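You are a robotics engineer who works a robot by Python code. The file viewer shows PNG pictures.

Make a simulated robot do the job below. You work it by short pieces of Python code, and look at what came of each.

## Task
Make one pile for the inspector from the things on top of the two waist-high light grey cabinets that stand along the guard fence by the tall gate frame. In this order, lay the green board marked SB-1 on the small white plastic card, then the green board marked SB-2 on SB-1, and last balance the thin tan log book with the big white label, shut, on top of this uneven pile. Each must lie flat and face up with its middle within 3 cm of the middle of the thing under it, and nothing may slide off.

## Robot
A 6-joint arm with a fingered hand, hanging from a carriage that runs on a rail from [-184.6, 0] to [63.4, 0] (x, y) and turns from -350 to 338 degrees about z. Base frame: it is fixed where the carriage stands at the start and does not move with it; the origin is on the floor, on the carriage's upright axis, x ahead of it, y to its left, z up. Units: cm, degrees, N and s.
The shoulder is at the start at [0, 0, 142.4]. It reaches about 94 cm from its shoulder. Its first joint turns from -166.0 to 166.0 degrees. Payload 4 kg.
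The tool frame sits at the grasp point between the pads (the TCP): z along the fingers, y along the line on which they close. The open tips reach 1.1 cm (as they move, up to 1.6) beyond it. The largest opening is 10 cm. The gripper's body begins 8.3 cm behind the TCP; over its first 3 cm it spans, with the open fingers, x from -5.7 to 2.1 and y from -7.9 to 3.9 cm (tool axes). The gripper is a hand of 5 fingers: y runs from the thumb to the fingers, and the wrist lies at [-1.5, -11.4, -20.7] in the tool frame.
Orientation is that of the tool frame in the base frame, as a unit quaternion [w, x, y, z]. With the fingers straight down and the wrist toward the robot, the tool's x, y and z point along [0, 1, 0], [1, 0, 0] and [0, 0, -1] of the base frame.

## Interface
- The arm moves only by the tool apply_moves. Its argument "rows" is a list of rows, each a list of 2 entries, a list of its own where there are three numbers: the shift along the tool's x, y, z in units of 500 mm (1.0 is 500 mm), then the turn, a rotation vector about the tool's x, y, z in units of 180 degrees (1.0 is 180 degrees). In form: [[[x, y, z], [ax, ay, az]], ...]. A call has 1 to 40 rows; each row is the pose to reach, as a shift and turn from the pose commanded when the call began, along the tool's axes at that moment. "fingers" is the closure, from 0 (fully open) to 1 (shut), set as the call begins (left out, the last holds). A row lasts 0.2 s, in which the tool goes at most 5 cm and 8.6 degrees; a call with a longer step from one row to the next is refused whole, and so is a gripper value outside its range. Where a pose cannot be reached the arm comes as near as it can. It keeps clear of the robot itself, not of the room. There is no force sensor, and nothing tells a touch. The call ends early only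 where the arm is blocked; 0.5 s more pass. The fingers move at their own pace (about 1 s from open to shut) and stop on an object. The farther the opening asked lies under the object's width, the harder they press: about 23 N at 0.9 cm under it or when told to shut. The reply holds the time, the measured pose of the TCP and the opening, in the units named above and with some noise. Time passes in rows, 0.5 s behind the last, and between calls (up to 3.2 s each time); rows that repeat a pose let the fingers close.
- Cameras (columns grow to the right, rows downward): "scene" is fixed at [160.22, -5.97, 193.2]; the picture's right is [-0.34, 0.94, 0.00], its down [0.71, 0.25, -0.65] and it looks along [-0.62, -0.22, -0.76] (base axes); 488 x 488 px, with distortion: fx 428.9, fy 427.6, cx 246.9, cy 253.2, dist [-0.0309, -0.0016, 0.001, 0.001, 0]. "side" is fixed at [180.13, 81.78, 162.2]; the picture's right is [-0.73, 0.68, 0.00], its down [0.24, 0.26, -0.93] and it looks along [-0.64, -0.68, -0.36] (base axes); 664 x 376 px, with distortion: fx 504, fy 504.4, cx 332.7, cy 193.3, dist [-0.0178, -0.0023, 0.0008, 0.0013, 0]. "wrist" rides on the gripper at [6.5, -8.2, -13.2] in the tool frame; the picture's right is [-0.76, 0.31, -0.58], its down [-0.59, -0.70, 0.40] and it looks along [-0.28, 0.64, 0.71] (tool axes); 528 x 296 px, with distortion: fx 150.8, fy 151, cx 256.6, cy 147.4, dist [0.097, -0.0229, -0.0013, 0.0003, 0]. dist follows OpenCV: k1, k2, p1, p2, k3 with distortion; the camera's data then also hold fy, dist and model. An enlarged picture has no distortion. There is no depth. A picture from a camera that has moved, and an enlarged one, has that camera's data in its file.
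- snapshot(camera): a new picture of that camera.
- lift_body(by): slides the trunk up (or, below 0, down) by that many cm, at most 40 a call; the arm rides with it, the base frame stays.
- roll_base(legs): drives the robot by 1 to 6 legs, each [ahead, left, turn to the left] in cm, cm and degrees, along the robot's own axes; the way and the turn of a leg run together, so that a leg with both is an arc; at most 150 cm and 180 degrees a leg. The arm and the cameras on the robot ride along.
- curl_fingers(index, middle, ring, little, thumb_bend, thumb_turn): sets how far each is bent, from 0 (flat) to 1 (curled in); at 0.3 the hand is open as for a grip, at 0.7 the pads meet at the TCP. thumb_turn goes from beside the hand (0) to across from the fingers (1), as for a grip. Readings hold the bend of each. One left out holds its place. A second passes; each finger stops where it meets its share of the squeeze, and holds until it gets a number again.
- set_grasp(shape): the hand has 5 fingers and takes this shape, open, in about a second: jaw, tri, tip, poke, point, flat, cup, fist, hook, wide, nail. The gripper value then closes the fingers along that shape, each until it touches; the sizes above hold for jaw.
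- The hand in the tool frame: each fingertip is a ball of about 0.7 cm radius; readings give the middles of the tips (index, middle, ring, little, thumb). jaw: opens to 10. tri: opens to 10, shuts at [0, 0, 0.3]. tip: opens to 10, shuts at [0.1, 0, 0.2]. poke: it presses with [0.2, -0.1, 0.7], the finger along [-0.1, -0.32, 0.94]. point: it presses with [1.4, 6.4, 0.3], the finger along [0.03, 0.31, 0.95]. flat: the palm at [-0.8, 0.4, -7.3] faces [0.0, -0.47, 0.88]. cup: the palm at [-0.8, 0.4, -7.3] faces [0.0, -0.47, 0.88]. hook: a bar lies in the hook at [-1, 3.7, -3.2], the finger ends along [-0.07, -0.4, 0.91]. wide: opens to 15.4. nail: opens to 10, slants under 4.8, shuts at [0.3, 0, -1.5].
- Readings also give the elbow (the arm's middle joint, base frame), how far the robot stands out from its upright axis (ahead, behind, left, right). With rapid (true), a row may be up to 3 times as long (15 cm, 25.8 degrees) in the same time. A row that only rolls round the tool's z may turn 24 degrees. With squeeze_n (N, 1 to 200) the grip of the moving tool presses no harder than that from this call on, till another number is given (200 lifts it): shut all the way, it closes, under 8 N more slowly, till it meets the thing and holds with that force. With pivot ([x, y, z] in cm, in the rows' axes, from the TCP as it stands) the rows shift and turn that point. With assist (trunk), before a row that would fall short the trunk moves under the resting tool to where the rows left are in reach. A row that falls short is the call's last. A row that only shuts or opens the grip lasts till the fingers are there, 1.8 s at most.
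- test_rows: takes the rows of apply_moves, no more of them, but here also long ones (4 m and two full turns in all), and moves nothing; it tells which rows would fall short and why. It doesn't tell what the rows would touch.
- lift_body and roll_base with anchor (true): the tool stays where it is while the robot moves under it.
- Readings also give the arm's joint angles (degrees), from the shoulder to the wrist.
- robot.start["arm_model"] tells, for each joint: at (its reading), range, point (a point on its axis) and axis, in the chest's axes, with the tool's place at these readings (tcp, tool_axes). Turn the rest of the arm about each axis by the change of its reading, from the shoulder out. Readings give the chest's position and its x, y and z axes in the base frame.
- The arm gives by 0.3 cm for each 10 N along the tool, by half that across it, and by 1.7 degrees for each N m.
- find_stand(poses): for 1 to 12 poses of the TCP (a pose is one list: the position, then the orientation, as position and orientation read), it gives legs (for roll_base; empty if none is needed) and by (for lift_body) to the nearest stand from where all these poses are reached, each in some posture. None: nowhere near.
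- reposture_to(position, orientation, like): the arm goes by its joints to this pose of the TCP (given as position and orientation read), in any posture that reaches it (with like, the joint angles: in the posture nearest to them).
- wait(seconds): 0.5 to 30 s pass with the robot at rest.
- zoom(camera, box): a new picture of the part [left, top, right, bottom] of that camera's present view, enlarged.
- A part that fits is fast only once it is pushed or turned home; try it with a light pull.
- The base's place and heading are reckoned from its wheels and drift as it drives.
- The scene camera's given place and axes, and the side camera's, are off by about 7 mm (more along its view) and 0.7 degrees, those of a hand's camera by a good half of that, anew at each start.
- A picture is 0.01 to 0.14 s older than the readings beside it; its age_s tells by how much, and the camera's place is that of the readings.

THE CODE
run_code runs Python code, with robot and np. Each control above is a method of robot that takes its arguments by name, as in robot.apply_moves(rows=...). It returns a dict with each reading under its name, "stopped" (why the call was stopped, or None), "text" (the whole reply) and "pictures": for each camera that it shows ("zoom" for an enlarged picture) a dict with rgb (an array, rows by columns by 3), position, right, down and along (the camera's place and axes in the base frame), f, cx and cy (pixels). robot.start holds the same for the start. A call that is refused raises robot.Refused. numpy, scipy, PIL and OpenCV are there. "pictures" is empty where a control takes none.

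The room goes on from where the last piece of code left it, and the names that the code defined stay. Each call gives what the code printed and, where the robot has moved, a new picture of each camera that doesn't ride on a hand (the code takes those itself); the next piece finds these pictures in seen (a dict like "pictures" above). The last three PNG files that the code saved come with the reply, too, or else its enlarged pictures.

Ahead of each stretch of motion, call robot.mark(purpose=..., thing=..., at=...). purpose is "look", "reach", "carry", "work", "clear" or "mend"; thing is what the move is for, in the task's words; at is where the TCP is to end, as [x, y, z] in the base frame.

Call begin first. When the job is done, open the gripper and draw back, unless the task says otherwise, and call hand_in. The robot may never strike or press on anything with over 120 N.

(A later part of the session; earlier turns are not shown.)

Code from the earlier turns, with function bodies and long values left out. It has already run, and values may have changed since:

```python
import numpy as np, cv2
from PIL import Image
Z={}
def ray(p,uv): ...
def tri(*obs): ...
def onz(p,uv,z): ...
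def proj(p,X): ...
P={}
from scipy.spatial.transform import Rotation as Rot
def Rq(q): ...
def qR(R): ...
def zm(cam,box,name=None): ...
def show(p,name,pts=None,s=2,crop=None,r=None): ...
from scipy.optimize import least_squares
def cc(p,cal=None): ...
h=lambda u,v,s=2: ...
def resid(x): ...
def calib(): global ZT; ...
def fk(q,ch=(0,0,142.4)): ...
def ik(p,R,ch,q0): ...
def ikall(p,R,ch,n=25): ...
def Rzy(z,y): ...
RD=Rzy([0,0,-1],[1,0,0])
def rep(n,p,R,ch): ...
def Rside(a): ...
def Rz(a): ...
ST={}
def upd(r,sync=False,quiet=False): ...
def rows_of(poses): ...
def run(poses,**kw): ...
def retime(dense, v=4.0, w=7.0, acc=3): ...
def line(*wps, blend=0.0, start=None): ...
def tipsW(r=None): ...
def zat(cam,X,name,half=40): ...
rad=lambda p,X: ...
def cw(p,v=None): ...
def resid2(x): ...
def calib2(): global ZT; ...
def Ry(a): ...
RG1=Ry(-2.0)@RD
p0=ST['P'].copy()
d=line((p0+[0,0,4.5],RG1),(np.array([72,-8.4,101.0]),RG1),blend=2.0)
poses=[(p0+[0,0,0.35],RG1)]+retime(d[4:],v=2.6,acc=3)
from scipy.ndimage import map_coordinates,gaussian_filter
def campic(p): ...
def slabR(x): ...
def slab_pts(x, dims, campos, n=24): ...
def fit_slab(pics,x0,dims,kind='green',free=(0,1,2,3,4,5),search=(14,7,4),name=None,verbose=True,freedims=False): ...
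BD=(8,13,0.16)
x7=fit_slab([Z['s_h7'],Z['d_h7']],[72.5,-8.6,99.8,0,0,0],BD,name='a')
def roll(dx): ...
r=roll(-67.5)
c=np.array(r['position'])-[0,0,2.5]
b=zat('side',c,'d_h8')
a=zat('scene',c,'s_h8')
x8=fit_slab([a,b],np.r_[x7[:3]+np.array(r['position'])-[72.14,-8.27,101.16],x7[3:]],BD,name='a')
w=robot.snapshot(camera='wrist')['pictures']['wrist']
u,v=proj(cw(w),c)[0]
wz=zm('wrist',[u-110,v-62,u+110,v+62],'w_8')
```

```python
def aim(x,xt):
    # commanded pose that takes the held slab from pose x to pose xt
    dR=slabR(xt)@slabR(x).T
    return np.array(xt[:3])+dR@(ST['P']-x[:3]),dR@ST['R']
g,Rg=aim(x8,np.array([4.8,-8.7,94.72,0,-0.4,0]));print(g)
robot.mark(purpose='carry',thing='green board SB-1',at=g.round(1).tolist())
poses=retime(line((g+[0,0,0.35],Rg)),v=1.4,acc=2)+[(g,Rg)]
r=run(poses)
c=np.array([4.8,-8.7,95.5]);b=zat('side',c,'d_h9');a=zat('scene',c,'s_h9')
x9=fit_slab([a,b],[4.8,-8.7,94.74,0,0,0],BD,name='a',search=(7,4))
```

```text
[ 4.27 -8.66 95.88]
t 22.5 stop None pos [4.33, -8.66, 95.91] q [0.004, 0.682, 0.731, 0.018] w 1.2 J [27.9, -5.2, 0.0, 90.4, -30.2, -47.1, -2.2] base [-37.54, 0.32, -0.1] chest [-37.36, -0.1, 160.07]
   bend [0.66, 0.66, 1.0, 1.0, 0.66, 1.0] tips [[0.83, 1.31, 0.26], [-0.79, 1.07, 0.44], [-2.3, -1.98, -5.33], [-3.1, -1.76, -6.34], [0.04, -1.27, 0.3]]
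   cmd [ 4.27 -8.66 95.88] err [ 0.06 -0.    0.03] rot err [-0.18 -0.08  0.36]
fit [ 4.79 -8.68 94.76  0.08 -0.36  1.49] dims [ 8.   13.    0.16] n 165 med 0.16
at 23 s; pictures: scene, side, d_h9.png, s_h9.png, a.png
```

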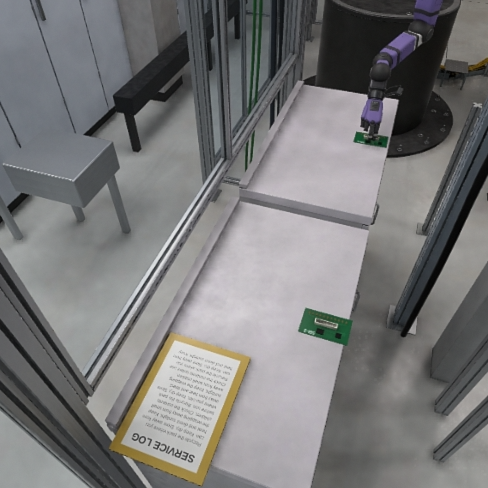

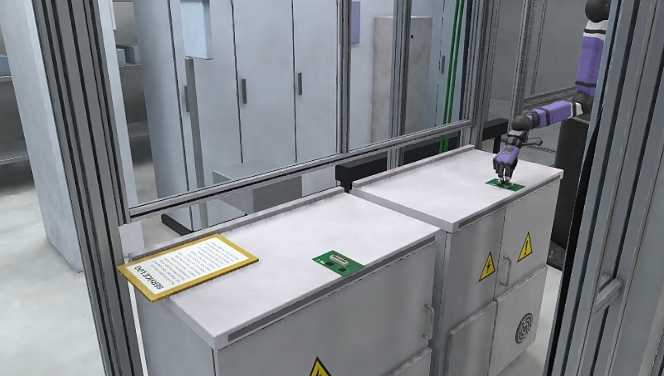

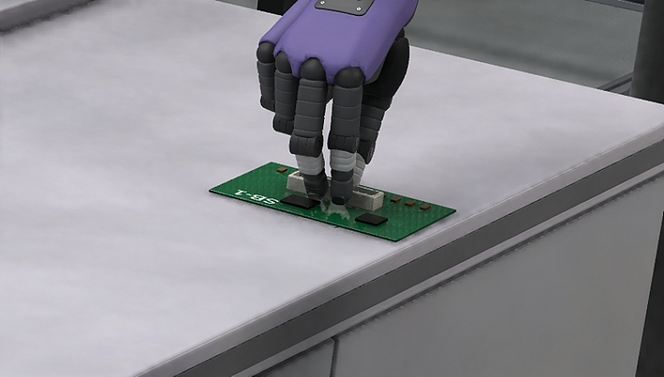

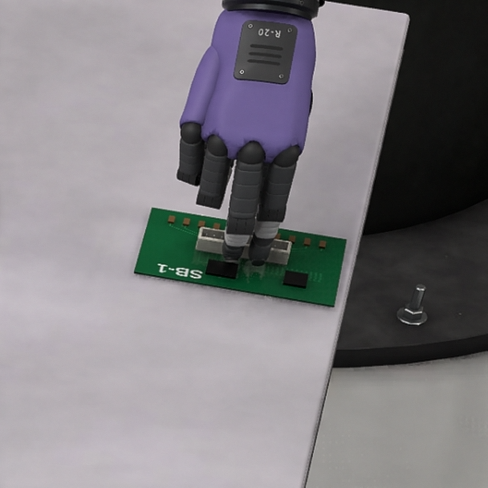

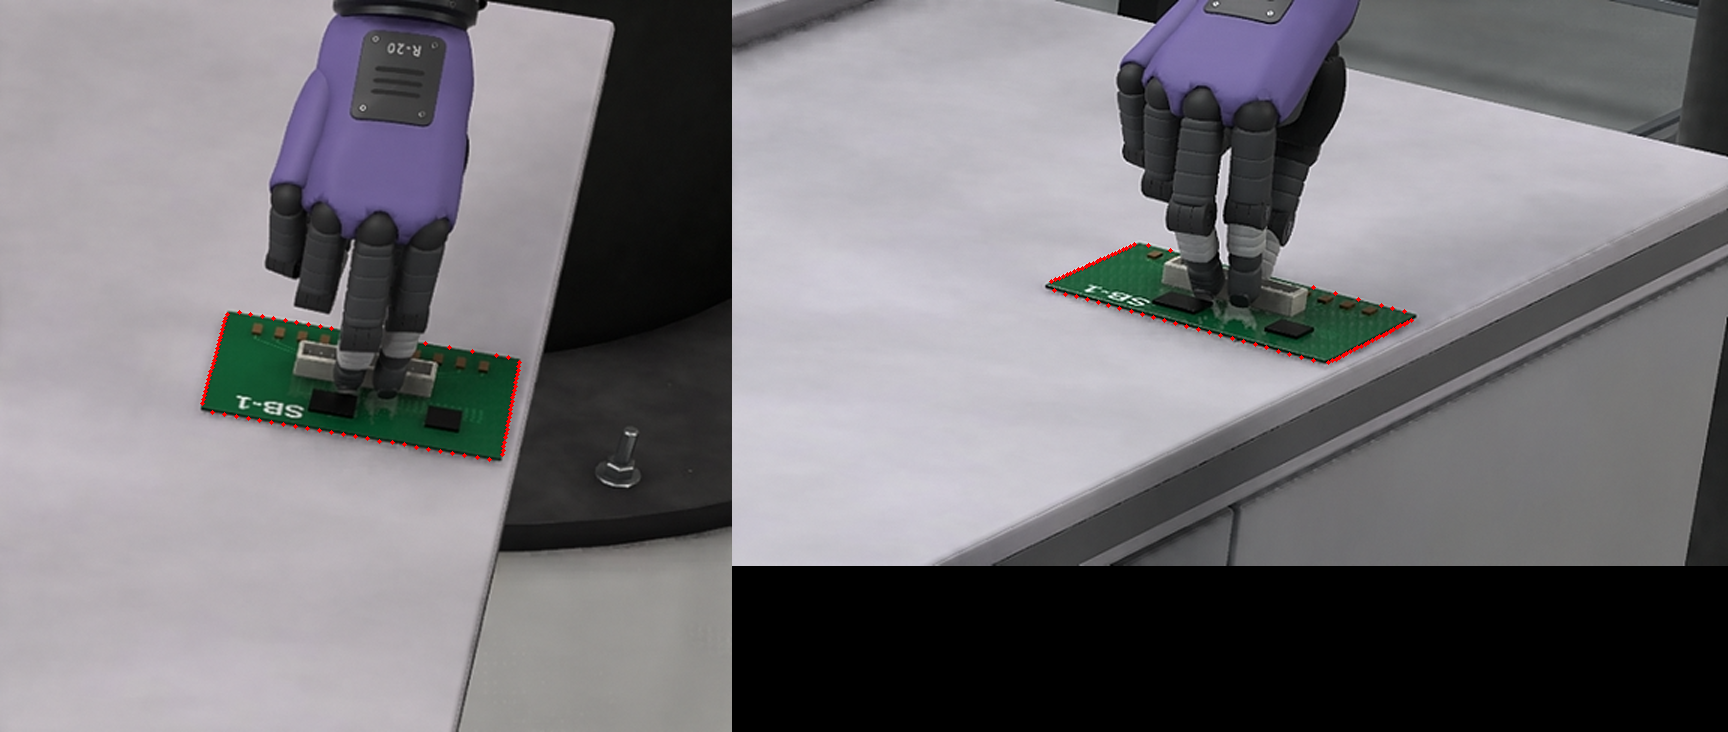

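```python
robot.mark(purpose='clear',thing='green board SB-1',at=[8,-7.0,100.5])
p0=ST['P'].copy();R0_=ST['R']
poses=[(p0,R0_),(p0+[0,0,0.05],R0_)]+retime(line((p0+[0,0,3.8],R0_),(np.array([8.0,-7.05,100.3]),RG1),blend=1.3),v=2.0,acc=2)
r=run(poses,fingers=0.75)
robot.mark(purpose='reach',thing='green board SB-2',at=[95.6,-6.9,95.9])
r=roll(95.5-ST['P'][0])
c=np.array([4.8,-8.7,95.2]);b=zat('side',c,'d_p1');a=zat('scene',c,'s_p1')
XP1=fit_slab([a,b],x9,BD,name='a',search=(10,4))
c=np.array([95.6,-7.2,97]);b=zat('side',c,'d_h10');a=zat('scene',c,'s_h10')
x10=fit_slab([a,b],[95.89,-7.15,94.65,0,0,0],BD,search=(10,4))
T=tipsW();print(T,ST['P']);show(b,'b',proj(cc(b),T[[0,1,4]]),r=rad(b,T[[0,1,4]]))
w=robot.snapshot(camera='wrist')['pictures']['wrist'];u,v=proj(cw(w),c)[0]
wz=zm('wrist',[u-110,v-62,u+110,v+62],'w_10');x=fit_slab([wz],x10,BD,name='c')
```

```text
t 25.2 stop None pos [8.06, -6.89, 100.29] q [0.01, 0.705, 0.709, 0.013] w 2.49 J [19.0, -2.8, 0.0, 95.7, -20.7, -53.8, 1.9] base [-37.54, 0.32, -0.1] chest [-37.37, -0.1, 160.06]
   bend [0.6, 0.6, 0.94, 0.96, 0.61, 1.0] tips [[0.87, 1.94, 0.33], [-0.81, 1.94, 0.42], [-2.29, -1.71, -4.11], [-3.25, -1.62, -4.88], [-0.01, -2.16, 0.27]]
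   cmd [  8.    -7.05 100.3 ] err [ 0.06  0.16 -0.01] rot err [0.24 0.14 0.33]
t 29.7 stop None pos [95.19, -6.79, 100.42] q [0.011, 0.704, 0.71, 0.013] w 2.49 J [19.1, -2.8, 0.0, 95.7, -20.8, -53.7, 1.9] base [49.88, 0.0, 0.4] chest [49.73, -0.05, 159.97]
   bend [0.6, 0.6, 0.94, 0.96, 0.61, 1.0] tips [[0.87, 1.94, 0.33], [-0.81, 1.94, 0.42], [-2.29, -1.71, -4.11], [-3.25, -1.62, -4.88], [-0.01, -2.16, 0.27]]
fit [ 4.46 -8.72 94.77  0.08 -0.24  1.15] dims [ 8.   13.    0.16] n 142 med 0.11
fit [95.9  -7.17 94.68  0.01 -0.16  0.11] dims [ 8.   13.    0.16] n 180 med 0.07
[[ 97.13  -5.9  100.16]
 [ 97.15  -7.58 100.06]
 [ 93.36  -9.11 104.46]
 [ 93.43 -10.07 105.23]
 [ 93.04  -6.82 100.08]] [ 95.1   -7.05 100.3 ]
fit [95.95 -7.17 94.72 -0.4   0.32 -0.17] dims [ 8.   13.    0.16] n 74 med 0.17
at 30 s; pictures: scene, side, b.png, w_10.png, c.png
```

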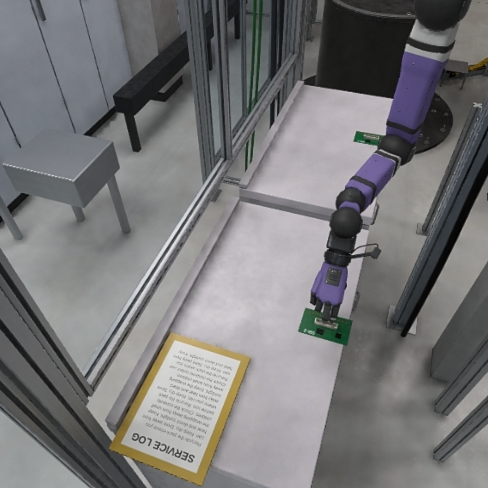

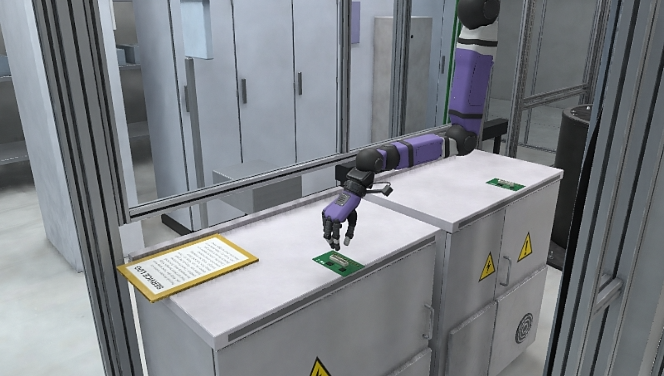

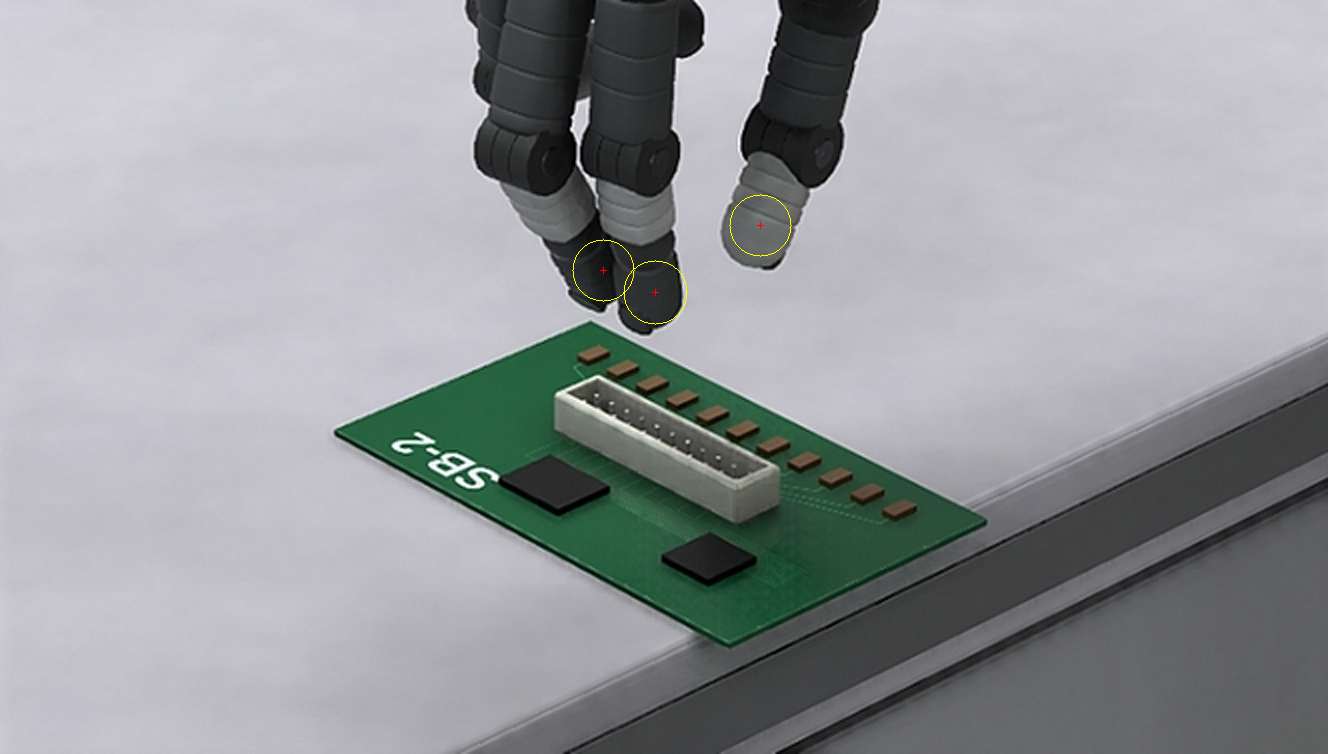

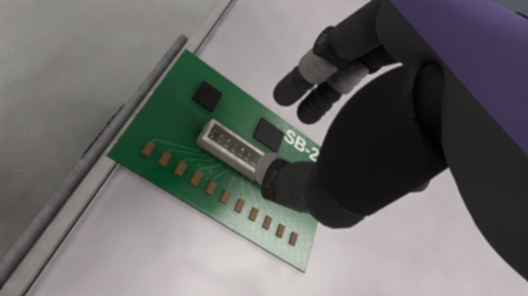

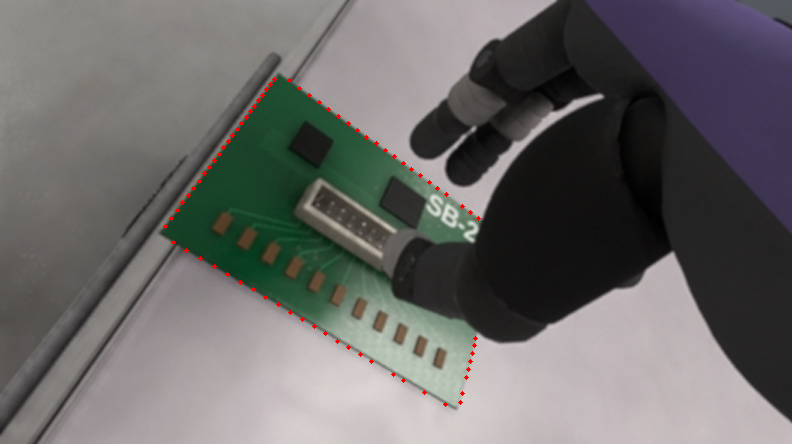

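```python
x=fit_slab([Z['s_p1'],Z['d_p1']],XP1,BD,name='a',search=(5,4))
for k in ('d_p1','d_h9','s_p1','s_h9'):
    x=fit_slab([Z[k]],[4.6,-8.7,94.76,0.08,-0.3,1.2],BD,free=(0,1,5),search=(7,4))
show(Z['w_6'],'c');show(Z['d_h9'],'b',s=4,crop=(200,130,470,260))
```

```text
fit [ 4.46 -8.72 94.77  0.08 -0.24  1.15] dims [ 8.   13.    0.16] n 141 med 0.11
fit [ 4.4  -8.74 94.76  0.08 -0.3   1.27] dims [ 8.   13.    0.16] n 80 med 0.1
fit [ 4.72 -8.68 94.76  0.08 -0.3   1.68] dims [ 8.   13.    0.16] n 80 med 0.07
fit [ 4.45 -8.73 94.76  0.08 -0.3   1.09] dims [ 8.   13.    0.16] n 62 med 0.07
fit [ 4.8  -8.68 94.76  0.08 -0.3   1.38] dims [ 8.   13.    0.16] n 86 med 0.14
at 30 s; pictures: a.png, c.png, b.png
```

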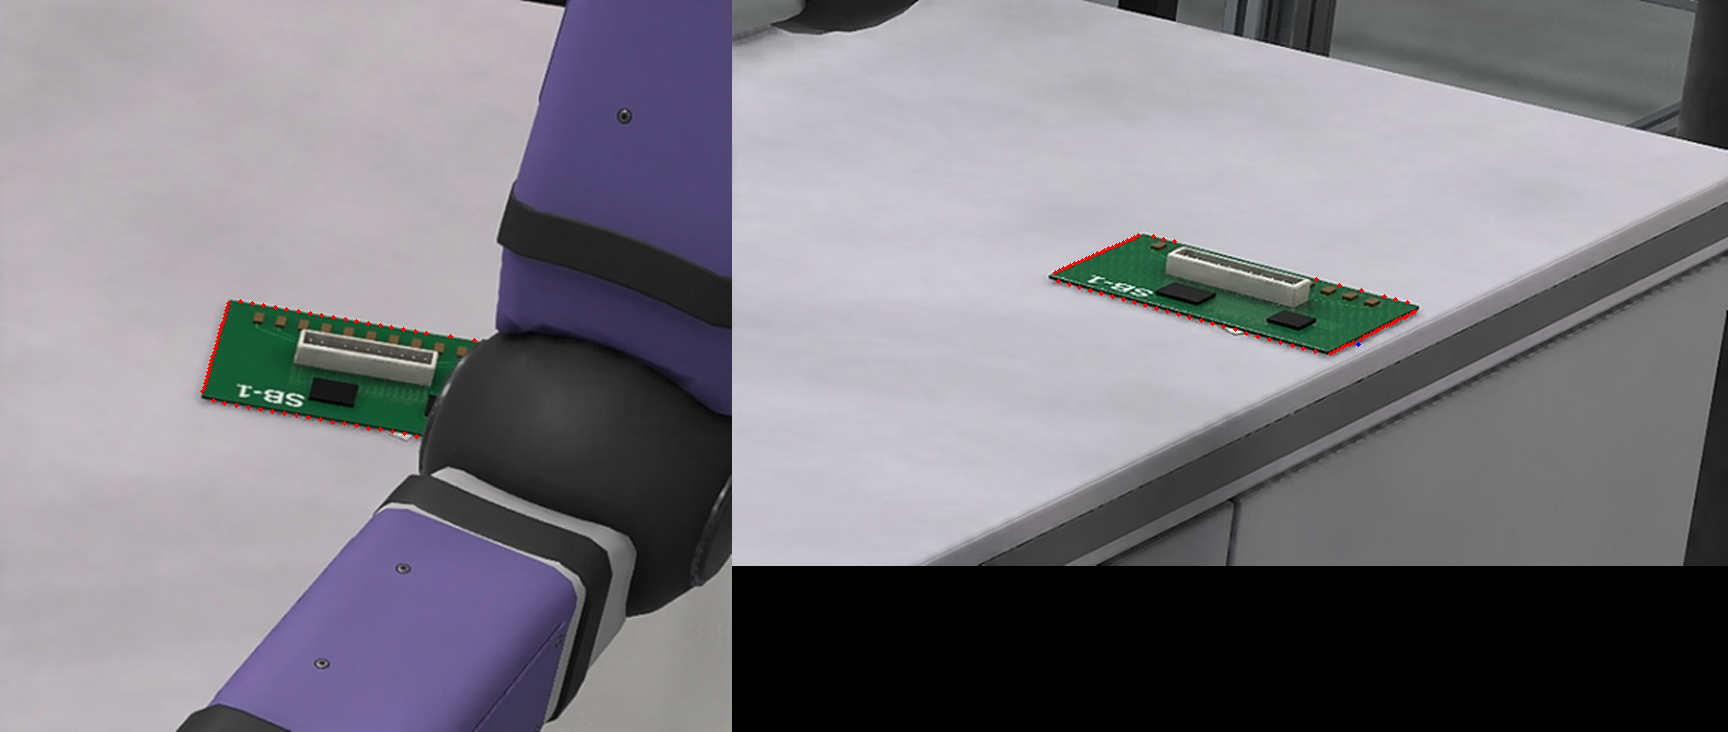

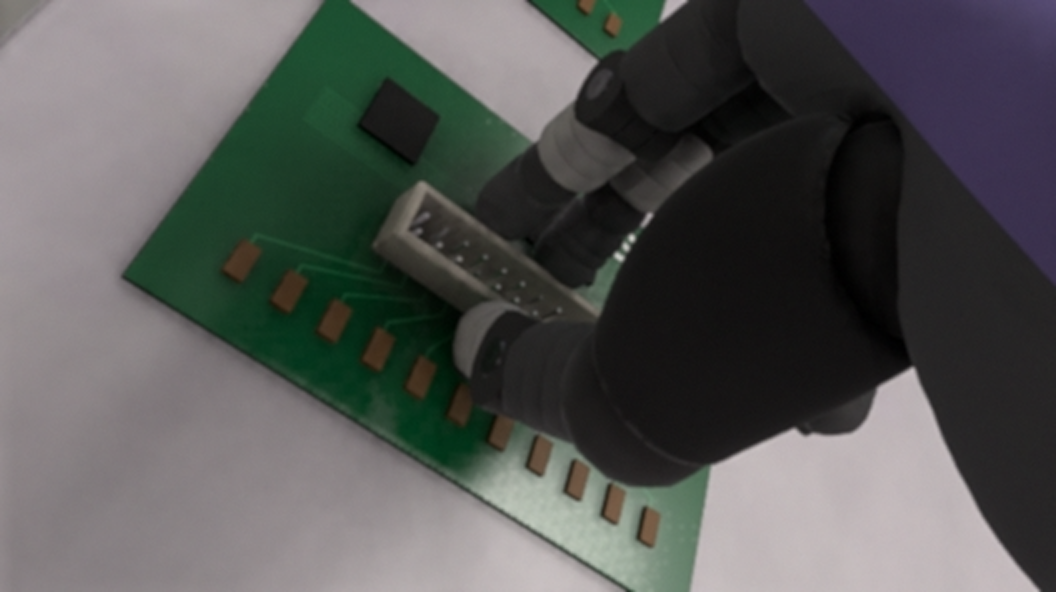

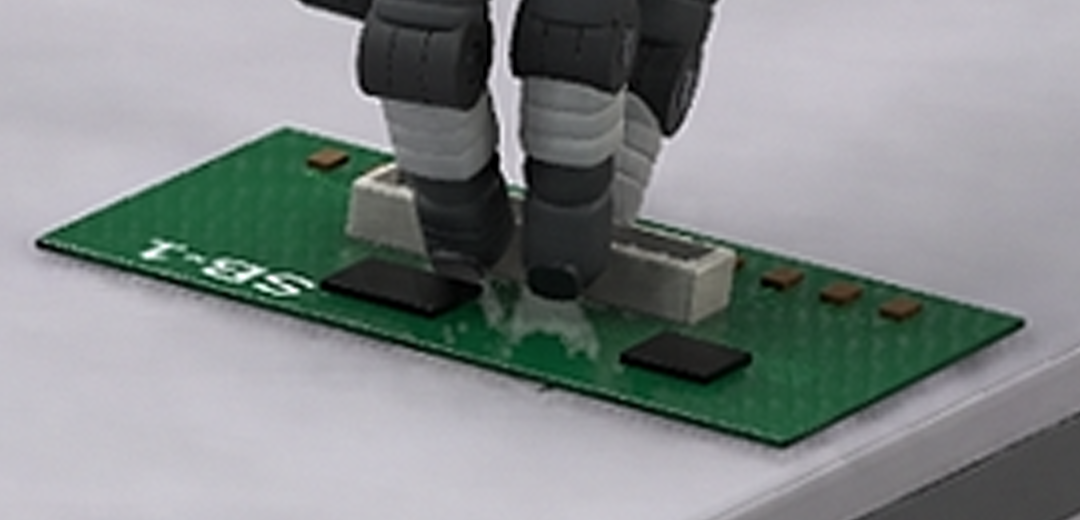

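```python
bias=np.array([0.12,0.2,0.03])
RG2=Rz(-0.3)@RD
g2=np.array([95.57,-7.12,95.97])-bias
r=run(retime(line((g2+[0,0,1.3],RG2)),v=1.3,acc=2))
c=np.array([95.6,-7.2,96]);b=zat('side',c,'d_h11');a=zat('scene',c,'s_h11')
x11=fit_slab([a,b],x10,BD,search=(10,4))
T=tipsW();print(T);show(b,'b',proj(cc(b),T[[0,1,4]]),r=rad(b,T[[0,1,4]]))
w=robot.snapshot(camera='wrist')['pictures']['wrist'];u,v=proj(cw(w),c)[0]
wz=zm('wrist',[u-110,v-62,u+110,v+62],'w_11');x=fit_slab([wz],x10,BD,name='c')
```

```text
t 30.8 stop None pos [95.56, -6.99, 97.29] q [0.0, 0.707, 0.707, 0.001] w 2.49 J [18.1, -1.0, 0.0, 89.0, -17.2, -50.9, -0.8] base [49.85, 0.0, 0.4] chest [49.68, -0.04, 159.97]
   bend [0.6, 0.6, 0.94, 0.96, 0.61, 1.0] tips [[0.87, 1.94, 0.33], [-0.81, 1.94, 0.42], [-2.29, -1.71, -4.11], [-3.25, -1.62, -4.88], [-0.01, -2.16, 0.27]]
   cmd [95.45 -7.32 97.24] err [0.11 0.33 0.05] rot err [ 0.08 -0.08  0.3 ]
fit [95.9  -7.18 94.67  0.01 -0.18  0.11] dims [ 8.   13.    0.16] n 166 med 0.09
[[ 97.5   -6.12  96.96]
 [ 97.5   -7.8   96.87]
 [ 93.84  -9.29 101.39]
 [ 93.93 -10.25 102.16]
 [ 93.4   -7.    97.02]]
fit [95.77 -7.06 94.63 -0.09  0.6  -0.16] dims [ 8.   13.    0.16] n 58 med 0.06
at 31 s; pictures: scene, side, b.png, w_11.png, c.png
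```

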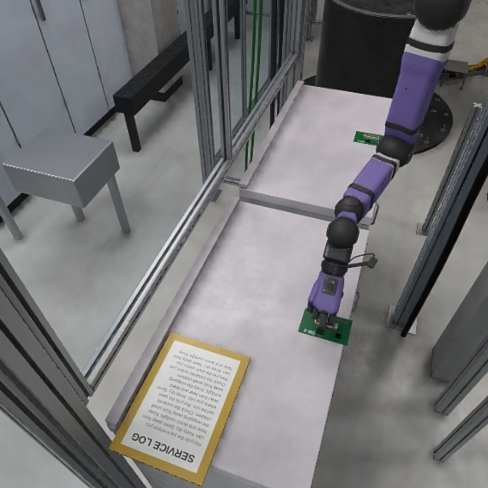

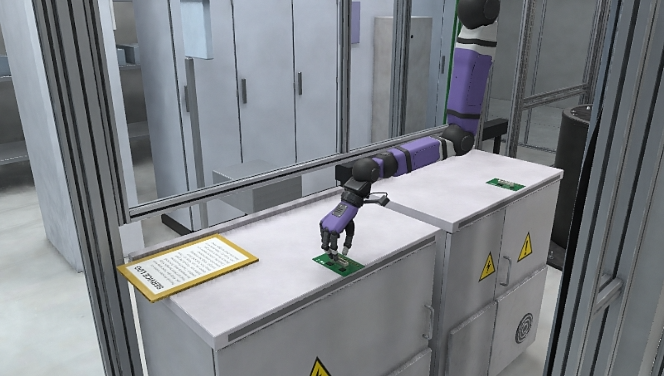

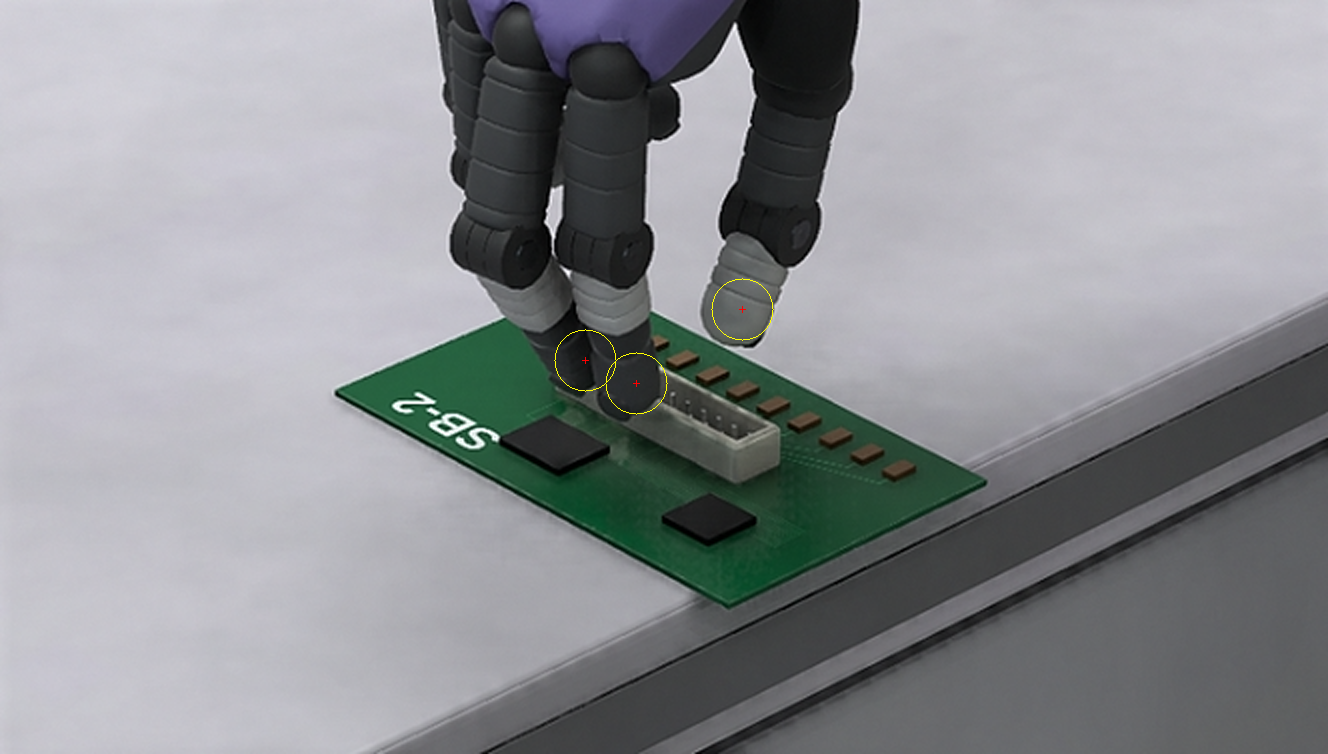

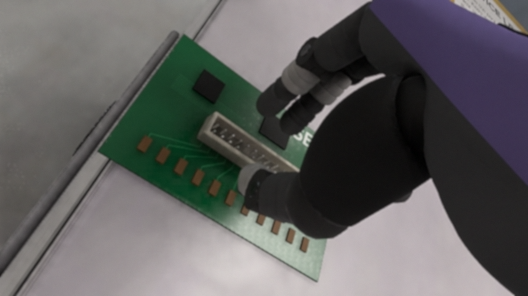

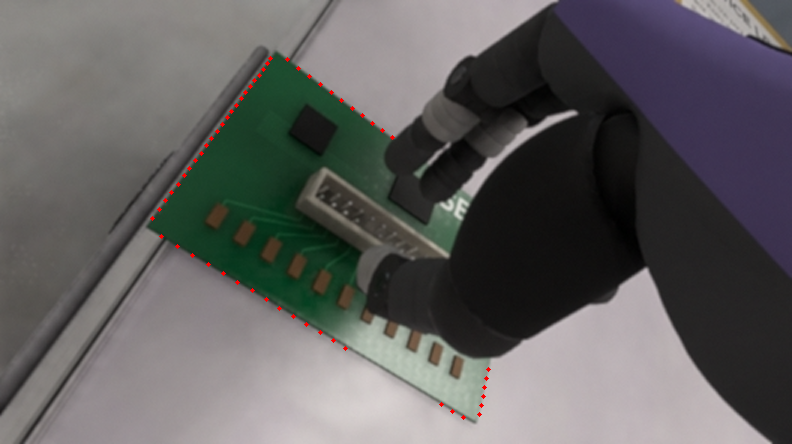

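```python
g=g2+[0,-0.05,-0.04]
r=run(retime(line((g,RG2)),v=0.6,acc=2))
if abs(r['position'][2]-g[2])<0.25:
    r=run([(g,RG2)],fingers=1.0,squeeze_n=8)
b=zat('side',c,'d_h12');a=zat('scene',c,'s_h12')
x12=fit_slab([a,b],x10,BD,search=(10,4))
T=tipsW();print(T);show(b,'b',s=3,crop=(140,60,520,320))
w=robot.snapshot(camera='wrist')['pictures']['wrist'];u,v=proj(cw(w),c)[0]
wz=zm('wrist',[u-70,v-40,u+70,v+40],'w_12');show(wz,'c')
```

```text
t 32.0 stop None pos [95.67, -6.98, 96.05] q [0.0, 0.707, 0.707, 0.001] w 2.49 J [18.0, -0.7, 0.0, 86.3, -16.3, -48.6, -1.9] base [49.85, 0.0, 0.4] chest [49.73, 0.03, 159.99]
   bend [0.6, 0.6, 0.94, 0.96, 0.61, 1.0] tips [[0.87, 1.94, 0.33], [-0.81, 1.94, 0.42], [-2.29, -1.71, -4.11], [-3.25, -1.62, -4.88], [-0.01, -2.16, 0.27]]
   cmd [95.45 -7.37 95.9 ] err [0.22 0.39 0.15] rot err [ 0.08 -0.08  0.3 ]
t 33.1 stop None pos [95.67, -6.97, 96.03] q [0.0, 0.707, 0.707, 0.001] w 0.91 J [18.0, -0.7, 0.0, 86.2, -16.3, -48.5, -1.9] base [49.85, 0.0, 0.4] chest [49.73, 0.03, 159.99]
   bend [0.66, 0.66, 0.94, 0.96, 0.66, 1.0] tips [[0.91, 1.27, 0.34], [-0.88, 1.21, 0.34], [-2.29, -1.71, -4.11], [-3.25, -1.62, -4.88], [0.02, -1.49, 0.27]]
   cmd [95.45 -7.37 95.9 ] err [0.22 0.4  0.13] rot err [ 0.08 -0.08  0.3 ]
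fit [95.81 -7.17 94.67  0.02 -0.16  1.51] dims [ 8.   13.    0.16] n 161 med 0.08
[[ 96.94  -6.06  95.69]
 [ 96.88  -7.85  95.69]
 [ 93.95  -9.27 100.13]
 [ 94.04 -10.23 100.9 ]
 [ 94.18  -6.95  95.76]]
at 33 s; pictures: scene, side, b.png, w_12.png, c.png
```

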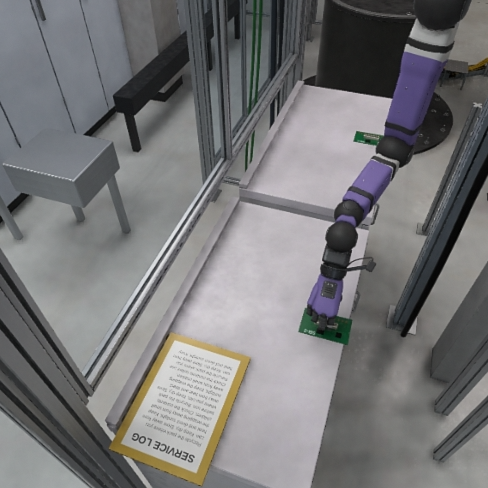

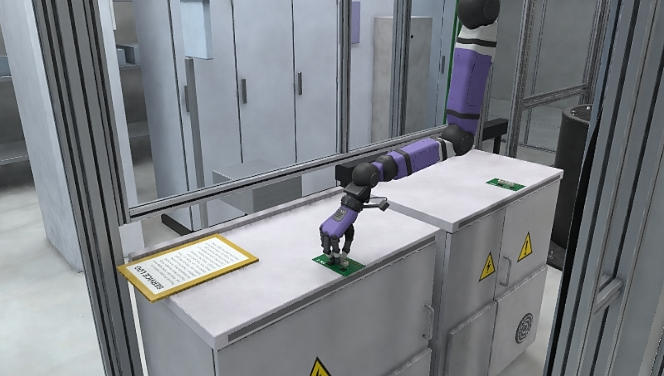

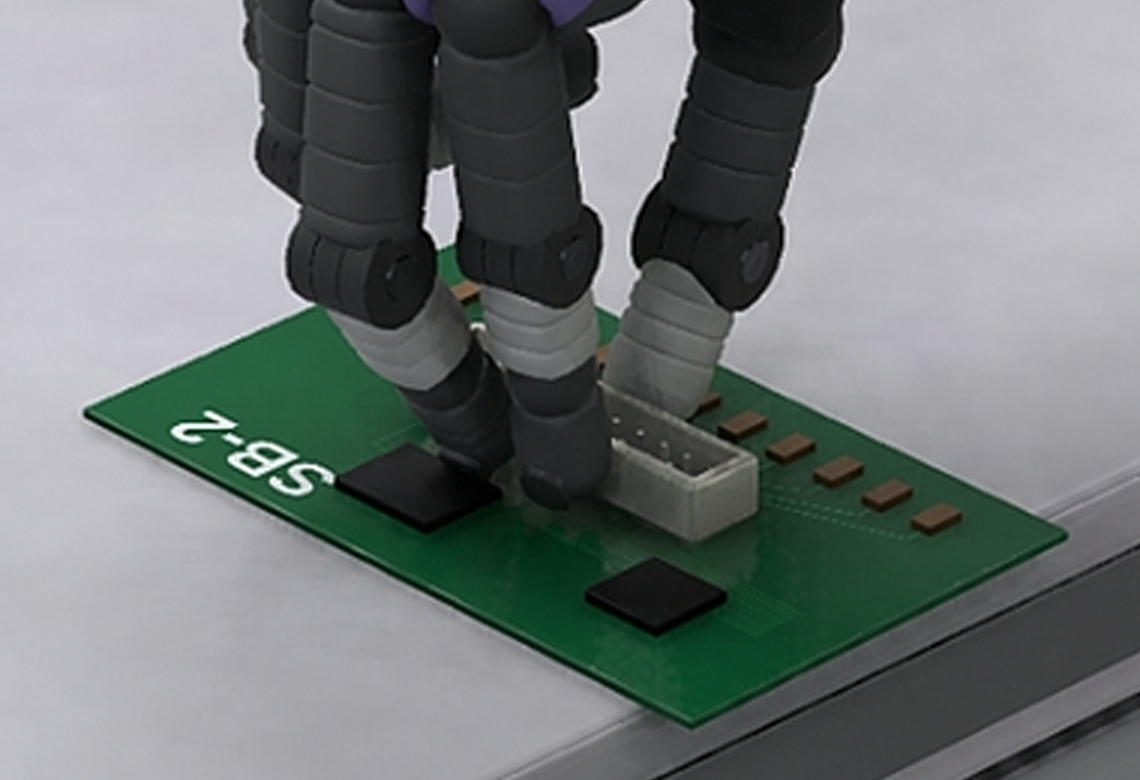

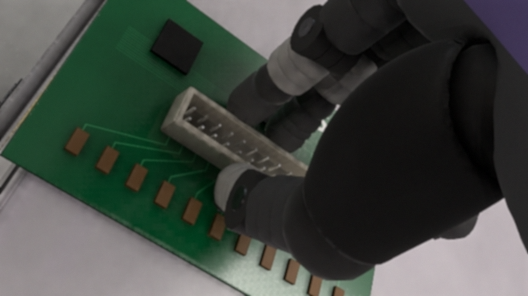

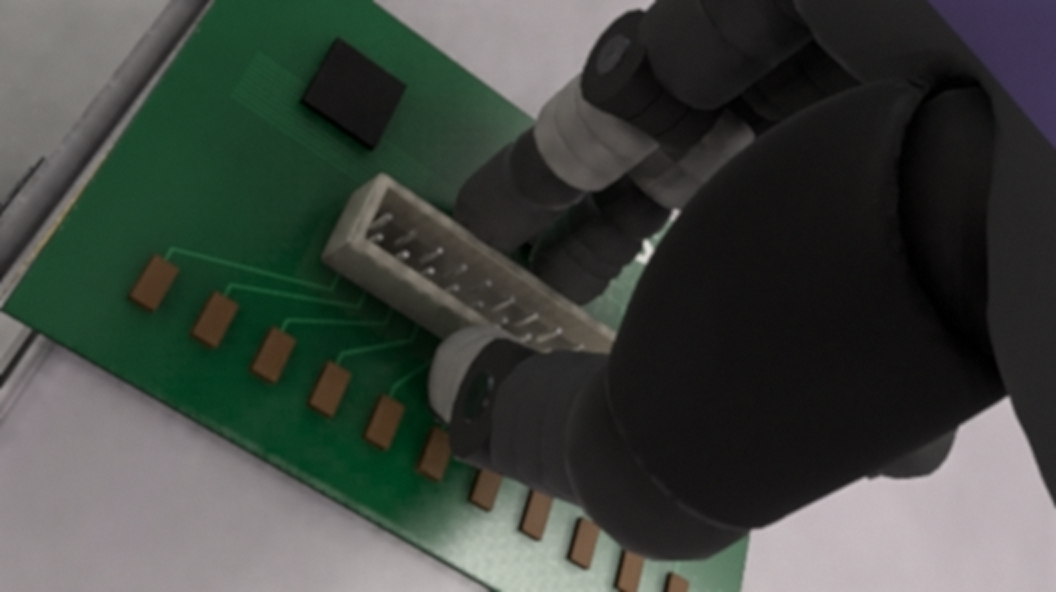

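```python
robot.mark(purpose='carry',thing='green board SB-2',at=[4.0,-8.8,97.2])
p0=ST['P'].copy()
d=line((p0+[0,0,2.5],RG2),(p0+[0,-1.8,4.8],RG2),blend=1.0)
r=run([(p0+[0,0,0.3],RG2)]+retime(d[3:],v=1.6,acc=2))
c=np.array(r['position']);b=zat('side',c,'d_h13');a=zat('scene',c,'s_h13')
x13=fit_slab([a,b],x12+np.r_[0,-1.8,4.8,0,0,0],BD,name='a');show(b,'b',s=3,crop=(140,60,520,320))
```

```text
t 34.8 stop None pos [95.6, -8.89, 100.72] q [0.0, 0.707, 0.707, 0.001] w 0.74 J [22.3, -0.3, 0.0, 94.2, -24.3, -56.4, 2.8] base [49.85, 0.0, 0.4] chest [49.72, 0.03, 159.99]
   bend [0.66, 0.66, 1.0, 1.0, 0.67, 1.0] tips [[0.91, 1.27, 0.34], [-0.8, 1.17, 0.44], [-2.3, -1.95, -5.44], [-3.21, -1.67, -6.19], [-0.03, -1.31, 0.23]]
   cmd [ 95.45  -9.17 100.7 ] err [0.15 0.28 0.02] rot err [ 0.08 -0.08  0.3 ]
fit [95.99 -8.97 99.41  0.21  0.27  0.07] dims [ 8.   13.    0.16] n 161 med 0.1
at 35 s; pictures: scene, side, s_h13.png, a.png, b.png
```

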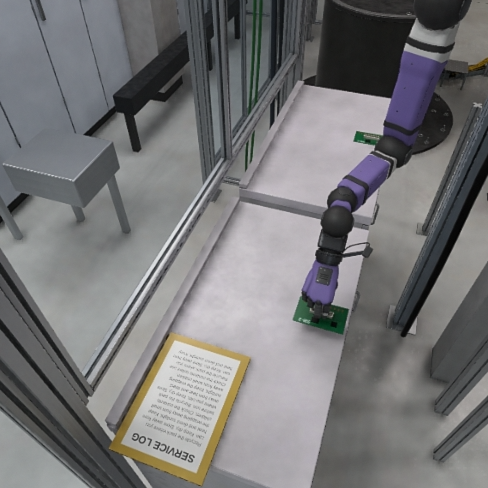

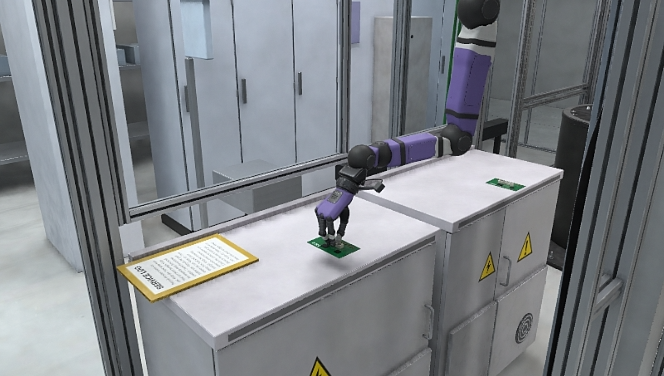

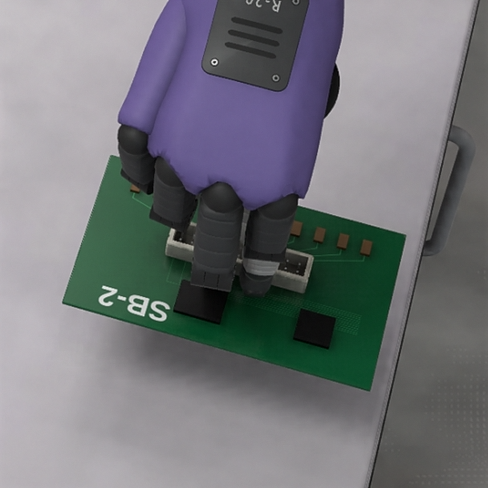

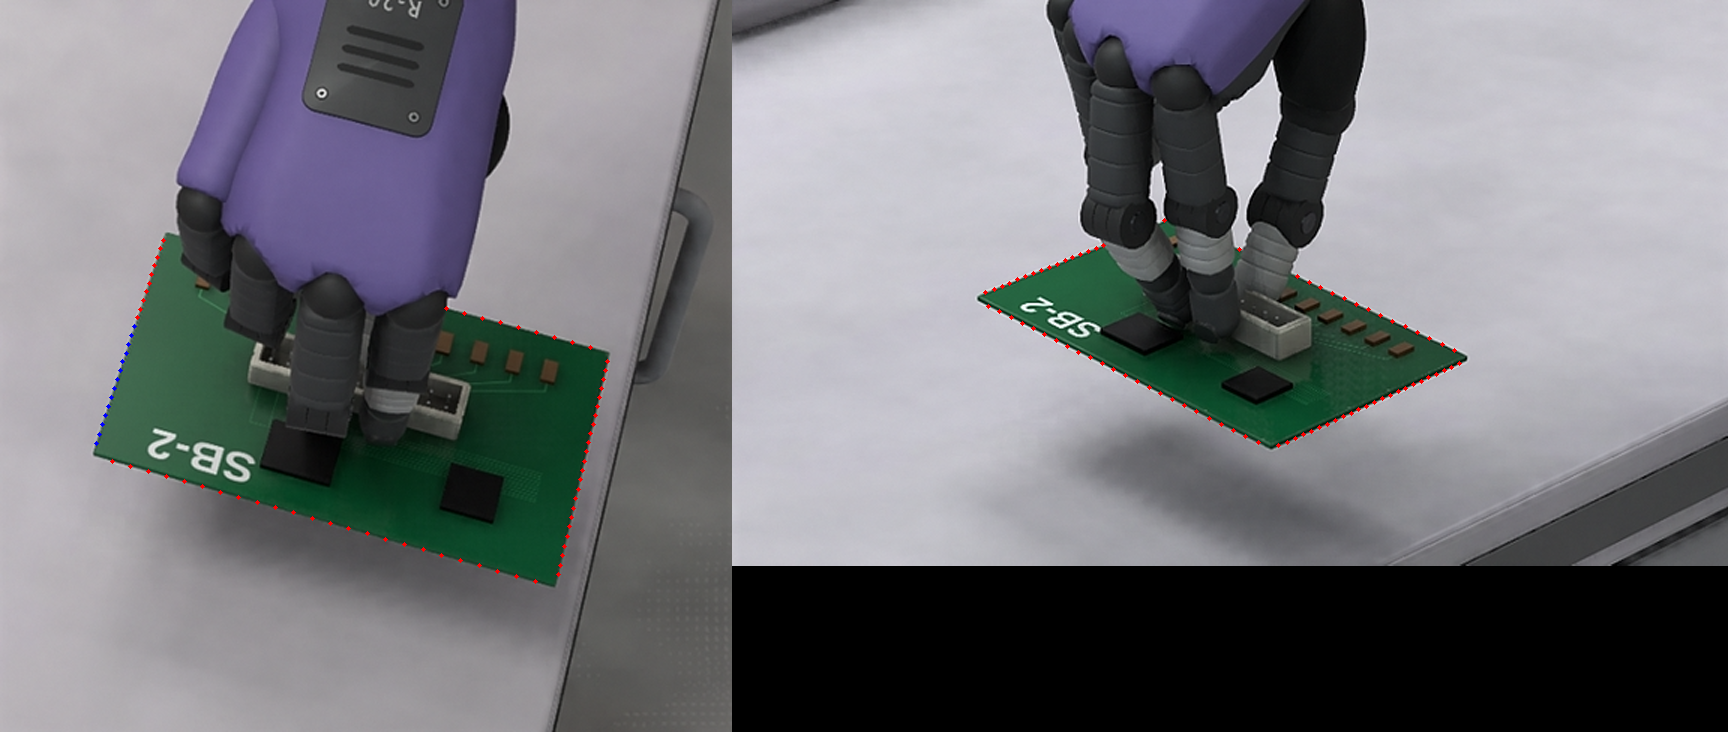

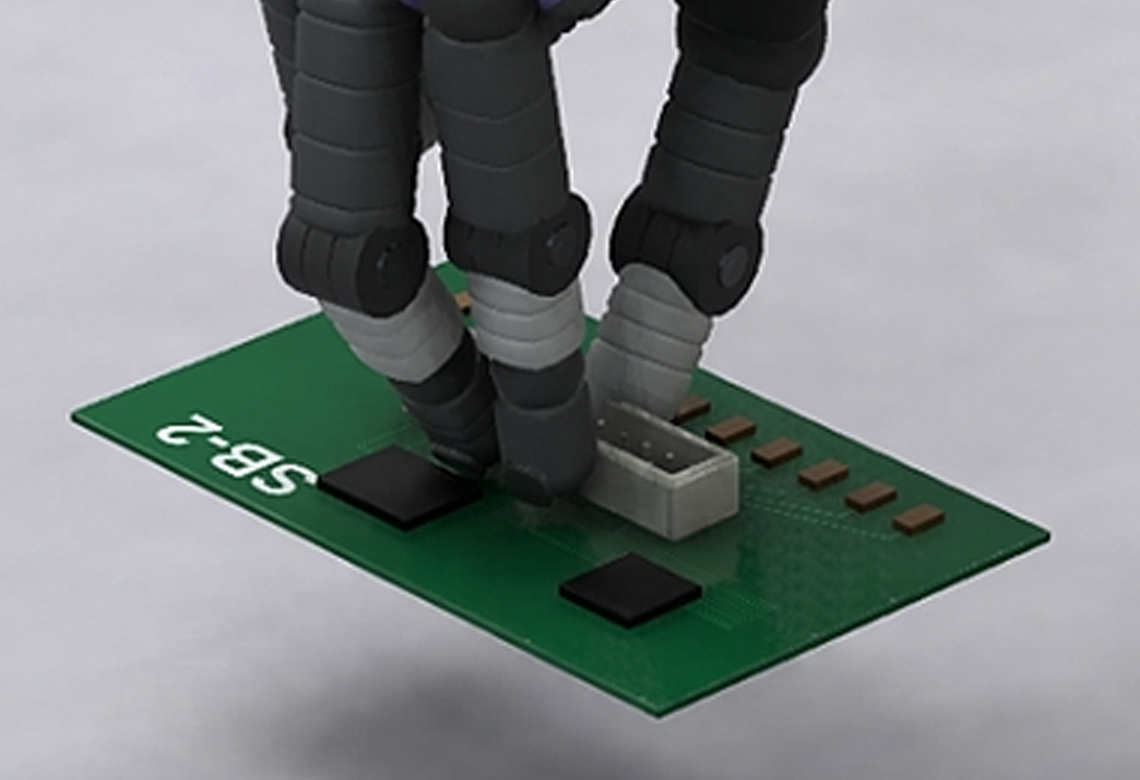

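```python
r=roll(4.3-x13[0]+0.0)
c=np.array(r['position'])-[0,0,3];b=zat('side',c,'d_h14');a=zat('scene',c,'s_h14')
x14=fit_slab([a,b],x13+np.r_[np.array(r['position'])-[95.6,-8.89,100.72],0,0,0],BD,name='a')
x=fit_slab([a,b],XP1,BD,free=(0,1,5),search=(5,4),name='b')
w=robot.snapshot(camera='wrist')['pictures']['wrist'];u,v=proj(cw(w),c)[0]
wz=zm('wrist',[u-110,v-62,u+110,v+62],'w_14');x=fit_slab([wz],x14,BD,name='c')
```

```text
t 39.4 stop None pos [3.57, -8.9, 100.66] q [0.0, 0.707, 0.707, 0.001] w 0.74 J [22.3, -0.3, 0.0, 94.2, -24.3, -56.3, 2.8] base [-42.2, 0.16, 0.1] chest [-42.19, -0.18, 160.09]
   bend [0.66, 0.67, 1.0, 1.0, 0.67, 1.0] tips [[0.91, 1.27, 0.34], [-0.76, 1.11, 0.44], [-2.22, -1.88, -5.52], [-3.21, -1.67, -6.19], [0.1, -1.28, 0.29]]
fit [ 4.16 -8.98 99.39 -0.9  -1.31 -3.3 ] dims [ 8.   13.    0.16] n 147 med 0.17
fit [ 4.45 -8.72 94.77  0.08 -0.24  1.1 ] dims [ 8.   13.    0.16] n 150 med 0.1
fit [ 4.05 -8.92 99.42 -3.15 -0.57 -4.58] dims [ 8.   13.    0.16] n 54 med 0.22
at 39 s; pictures: scene, side, b.png, w_14.png, c.png
```

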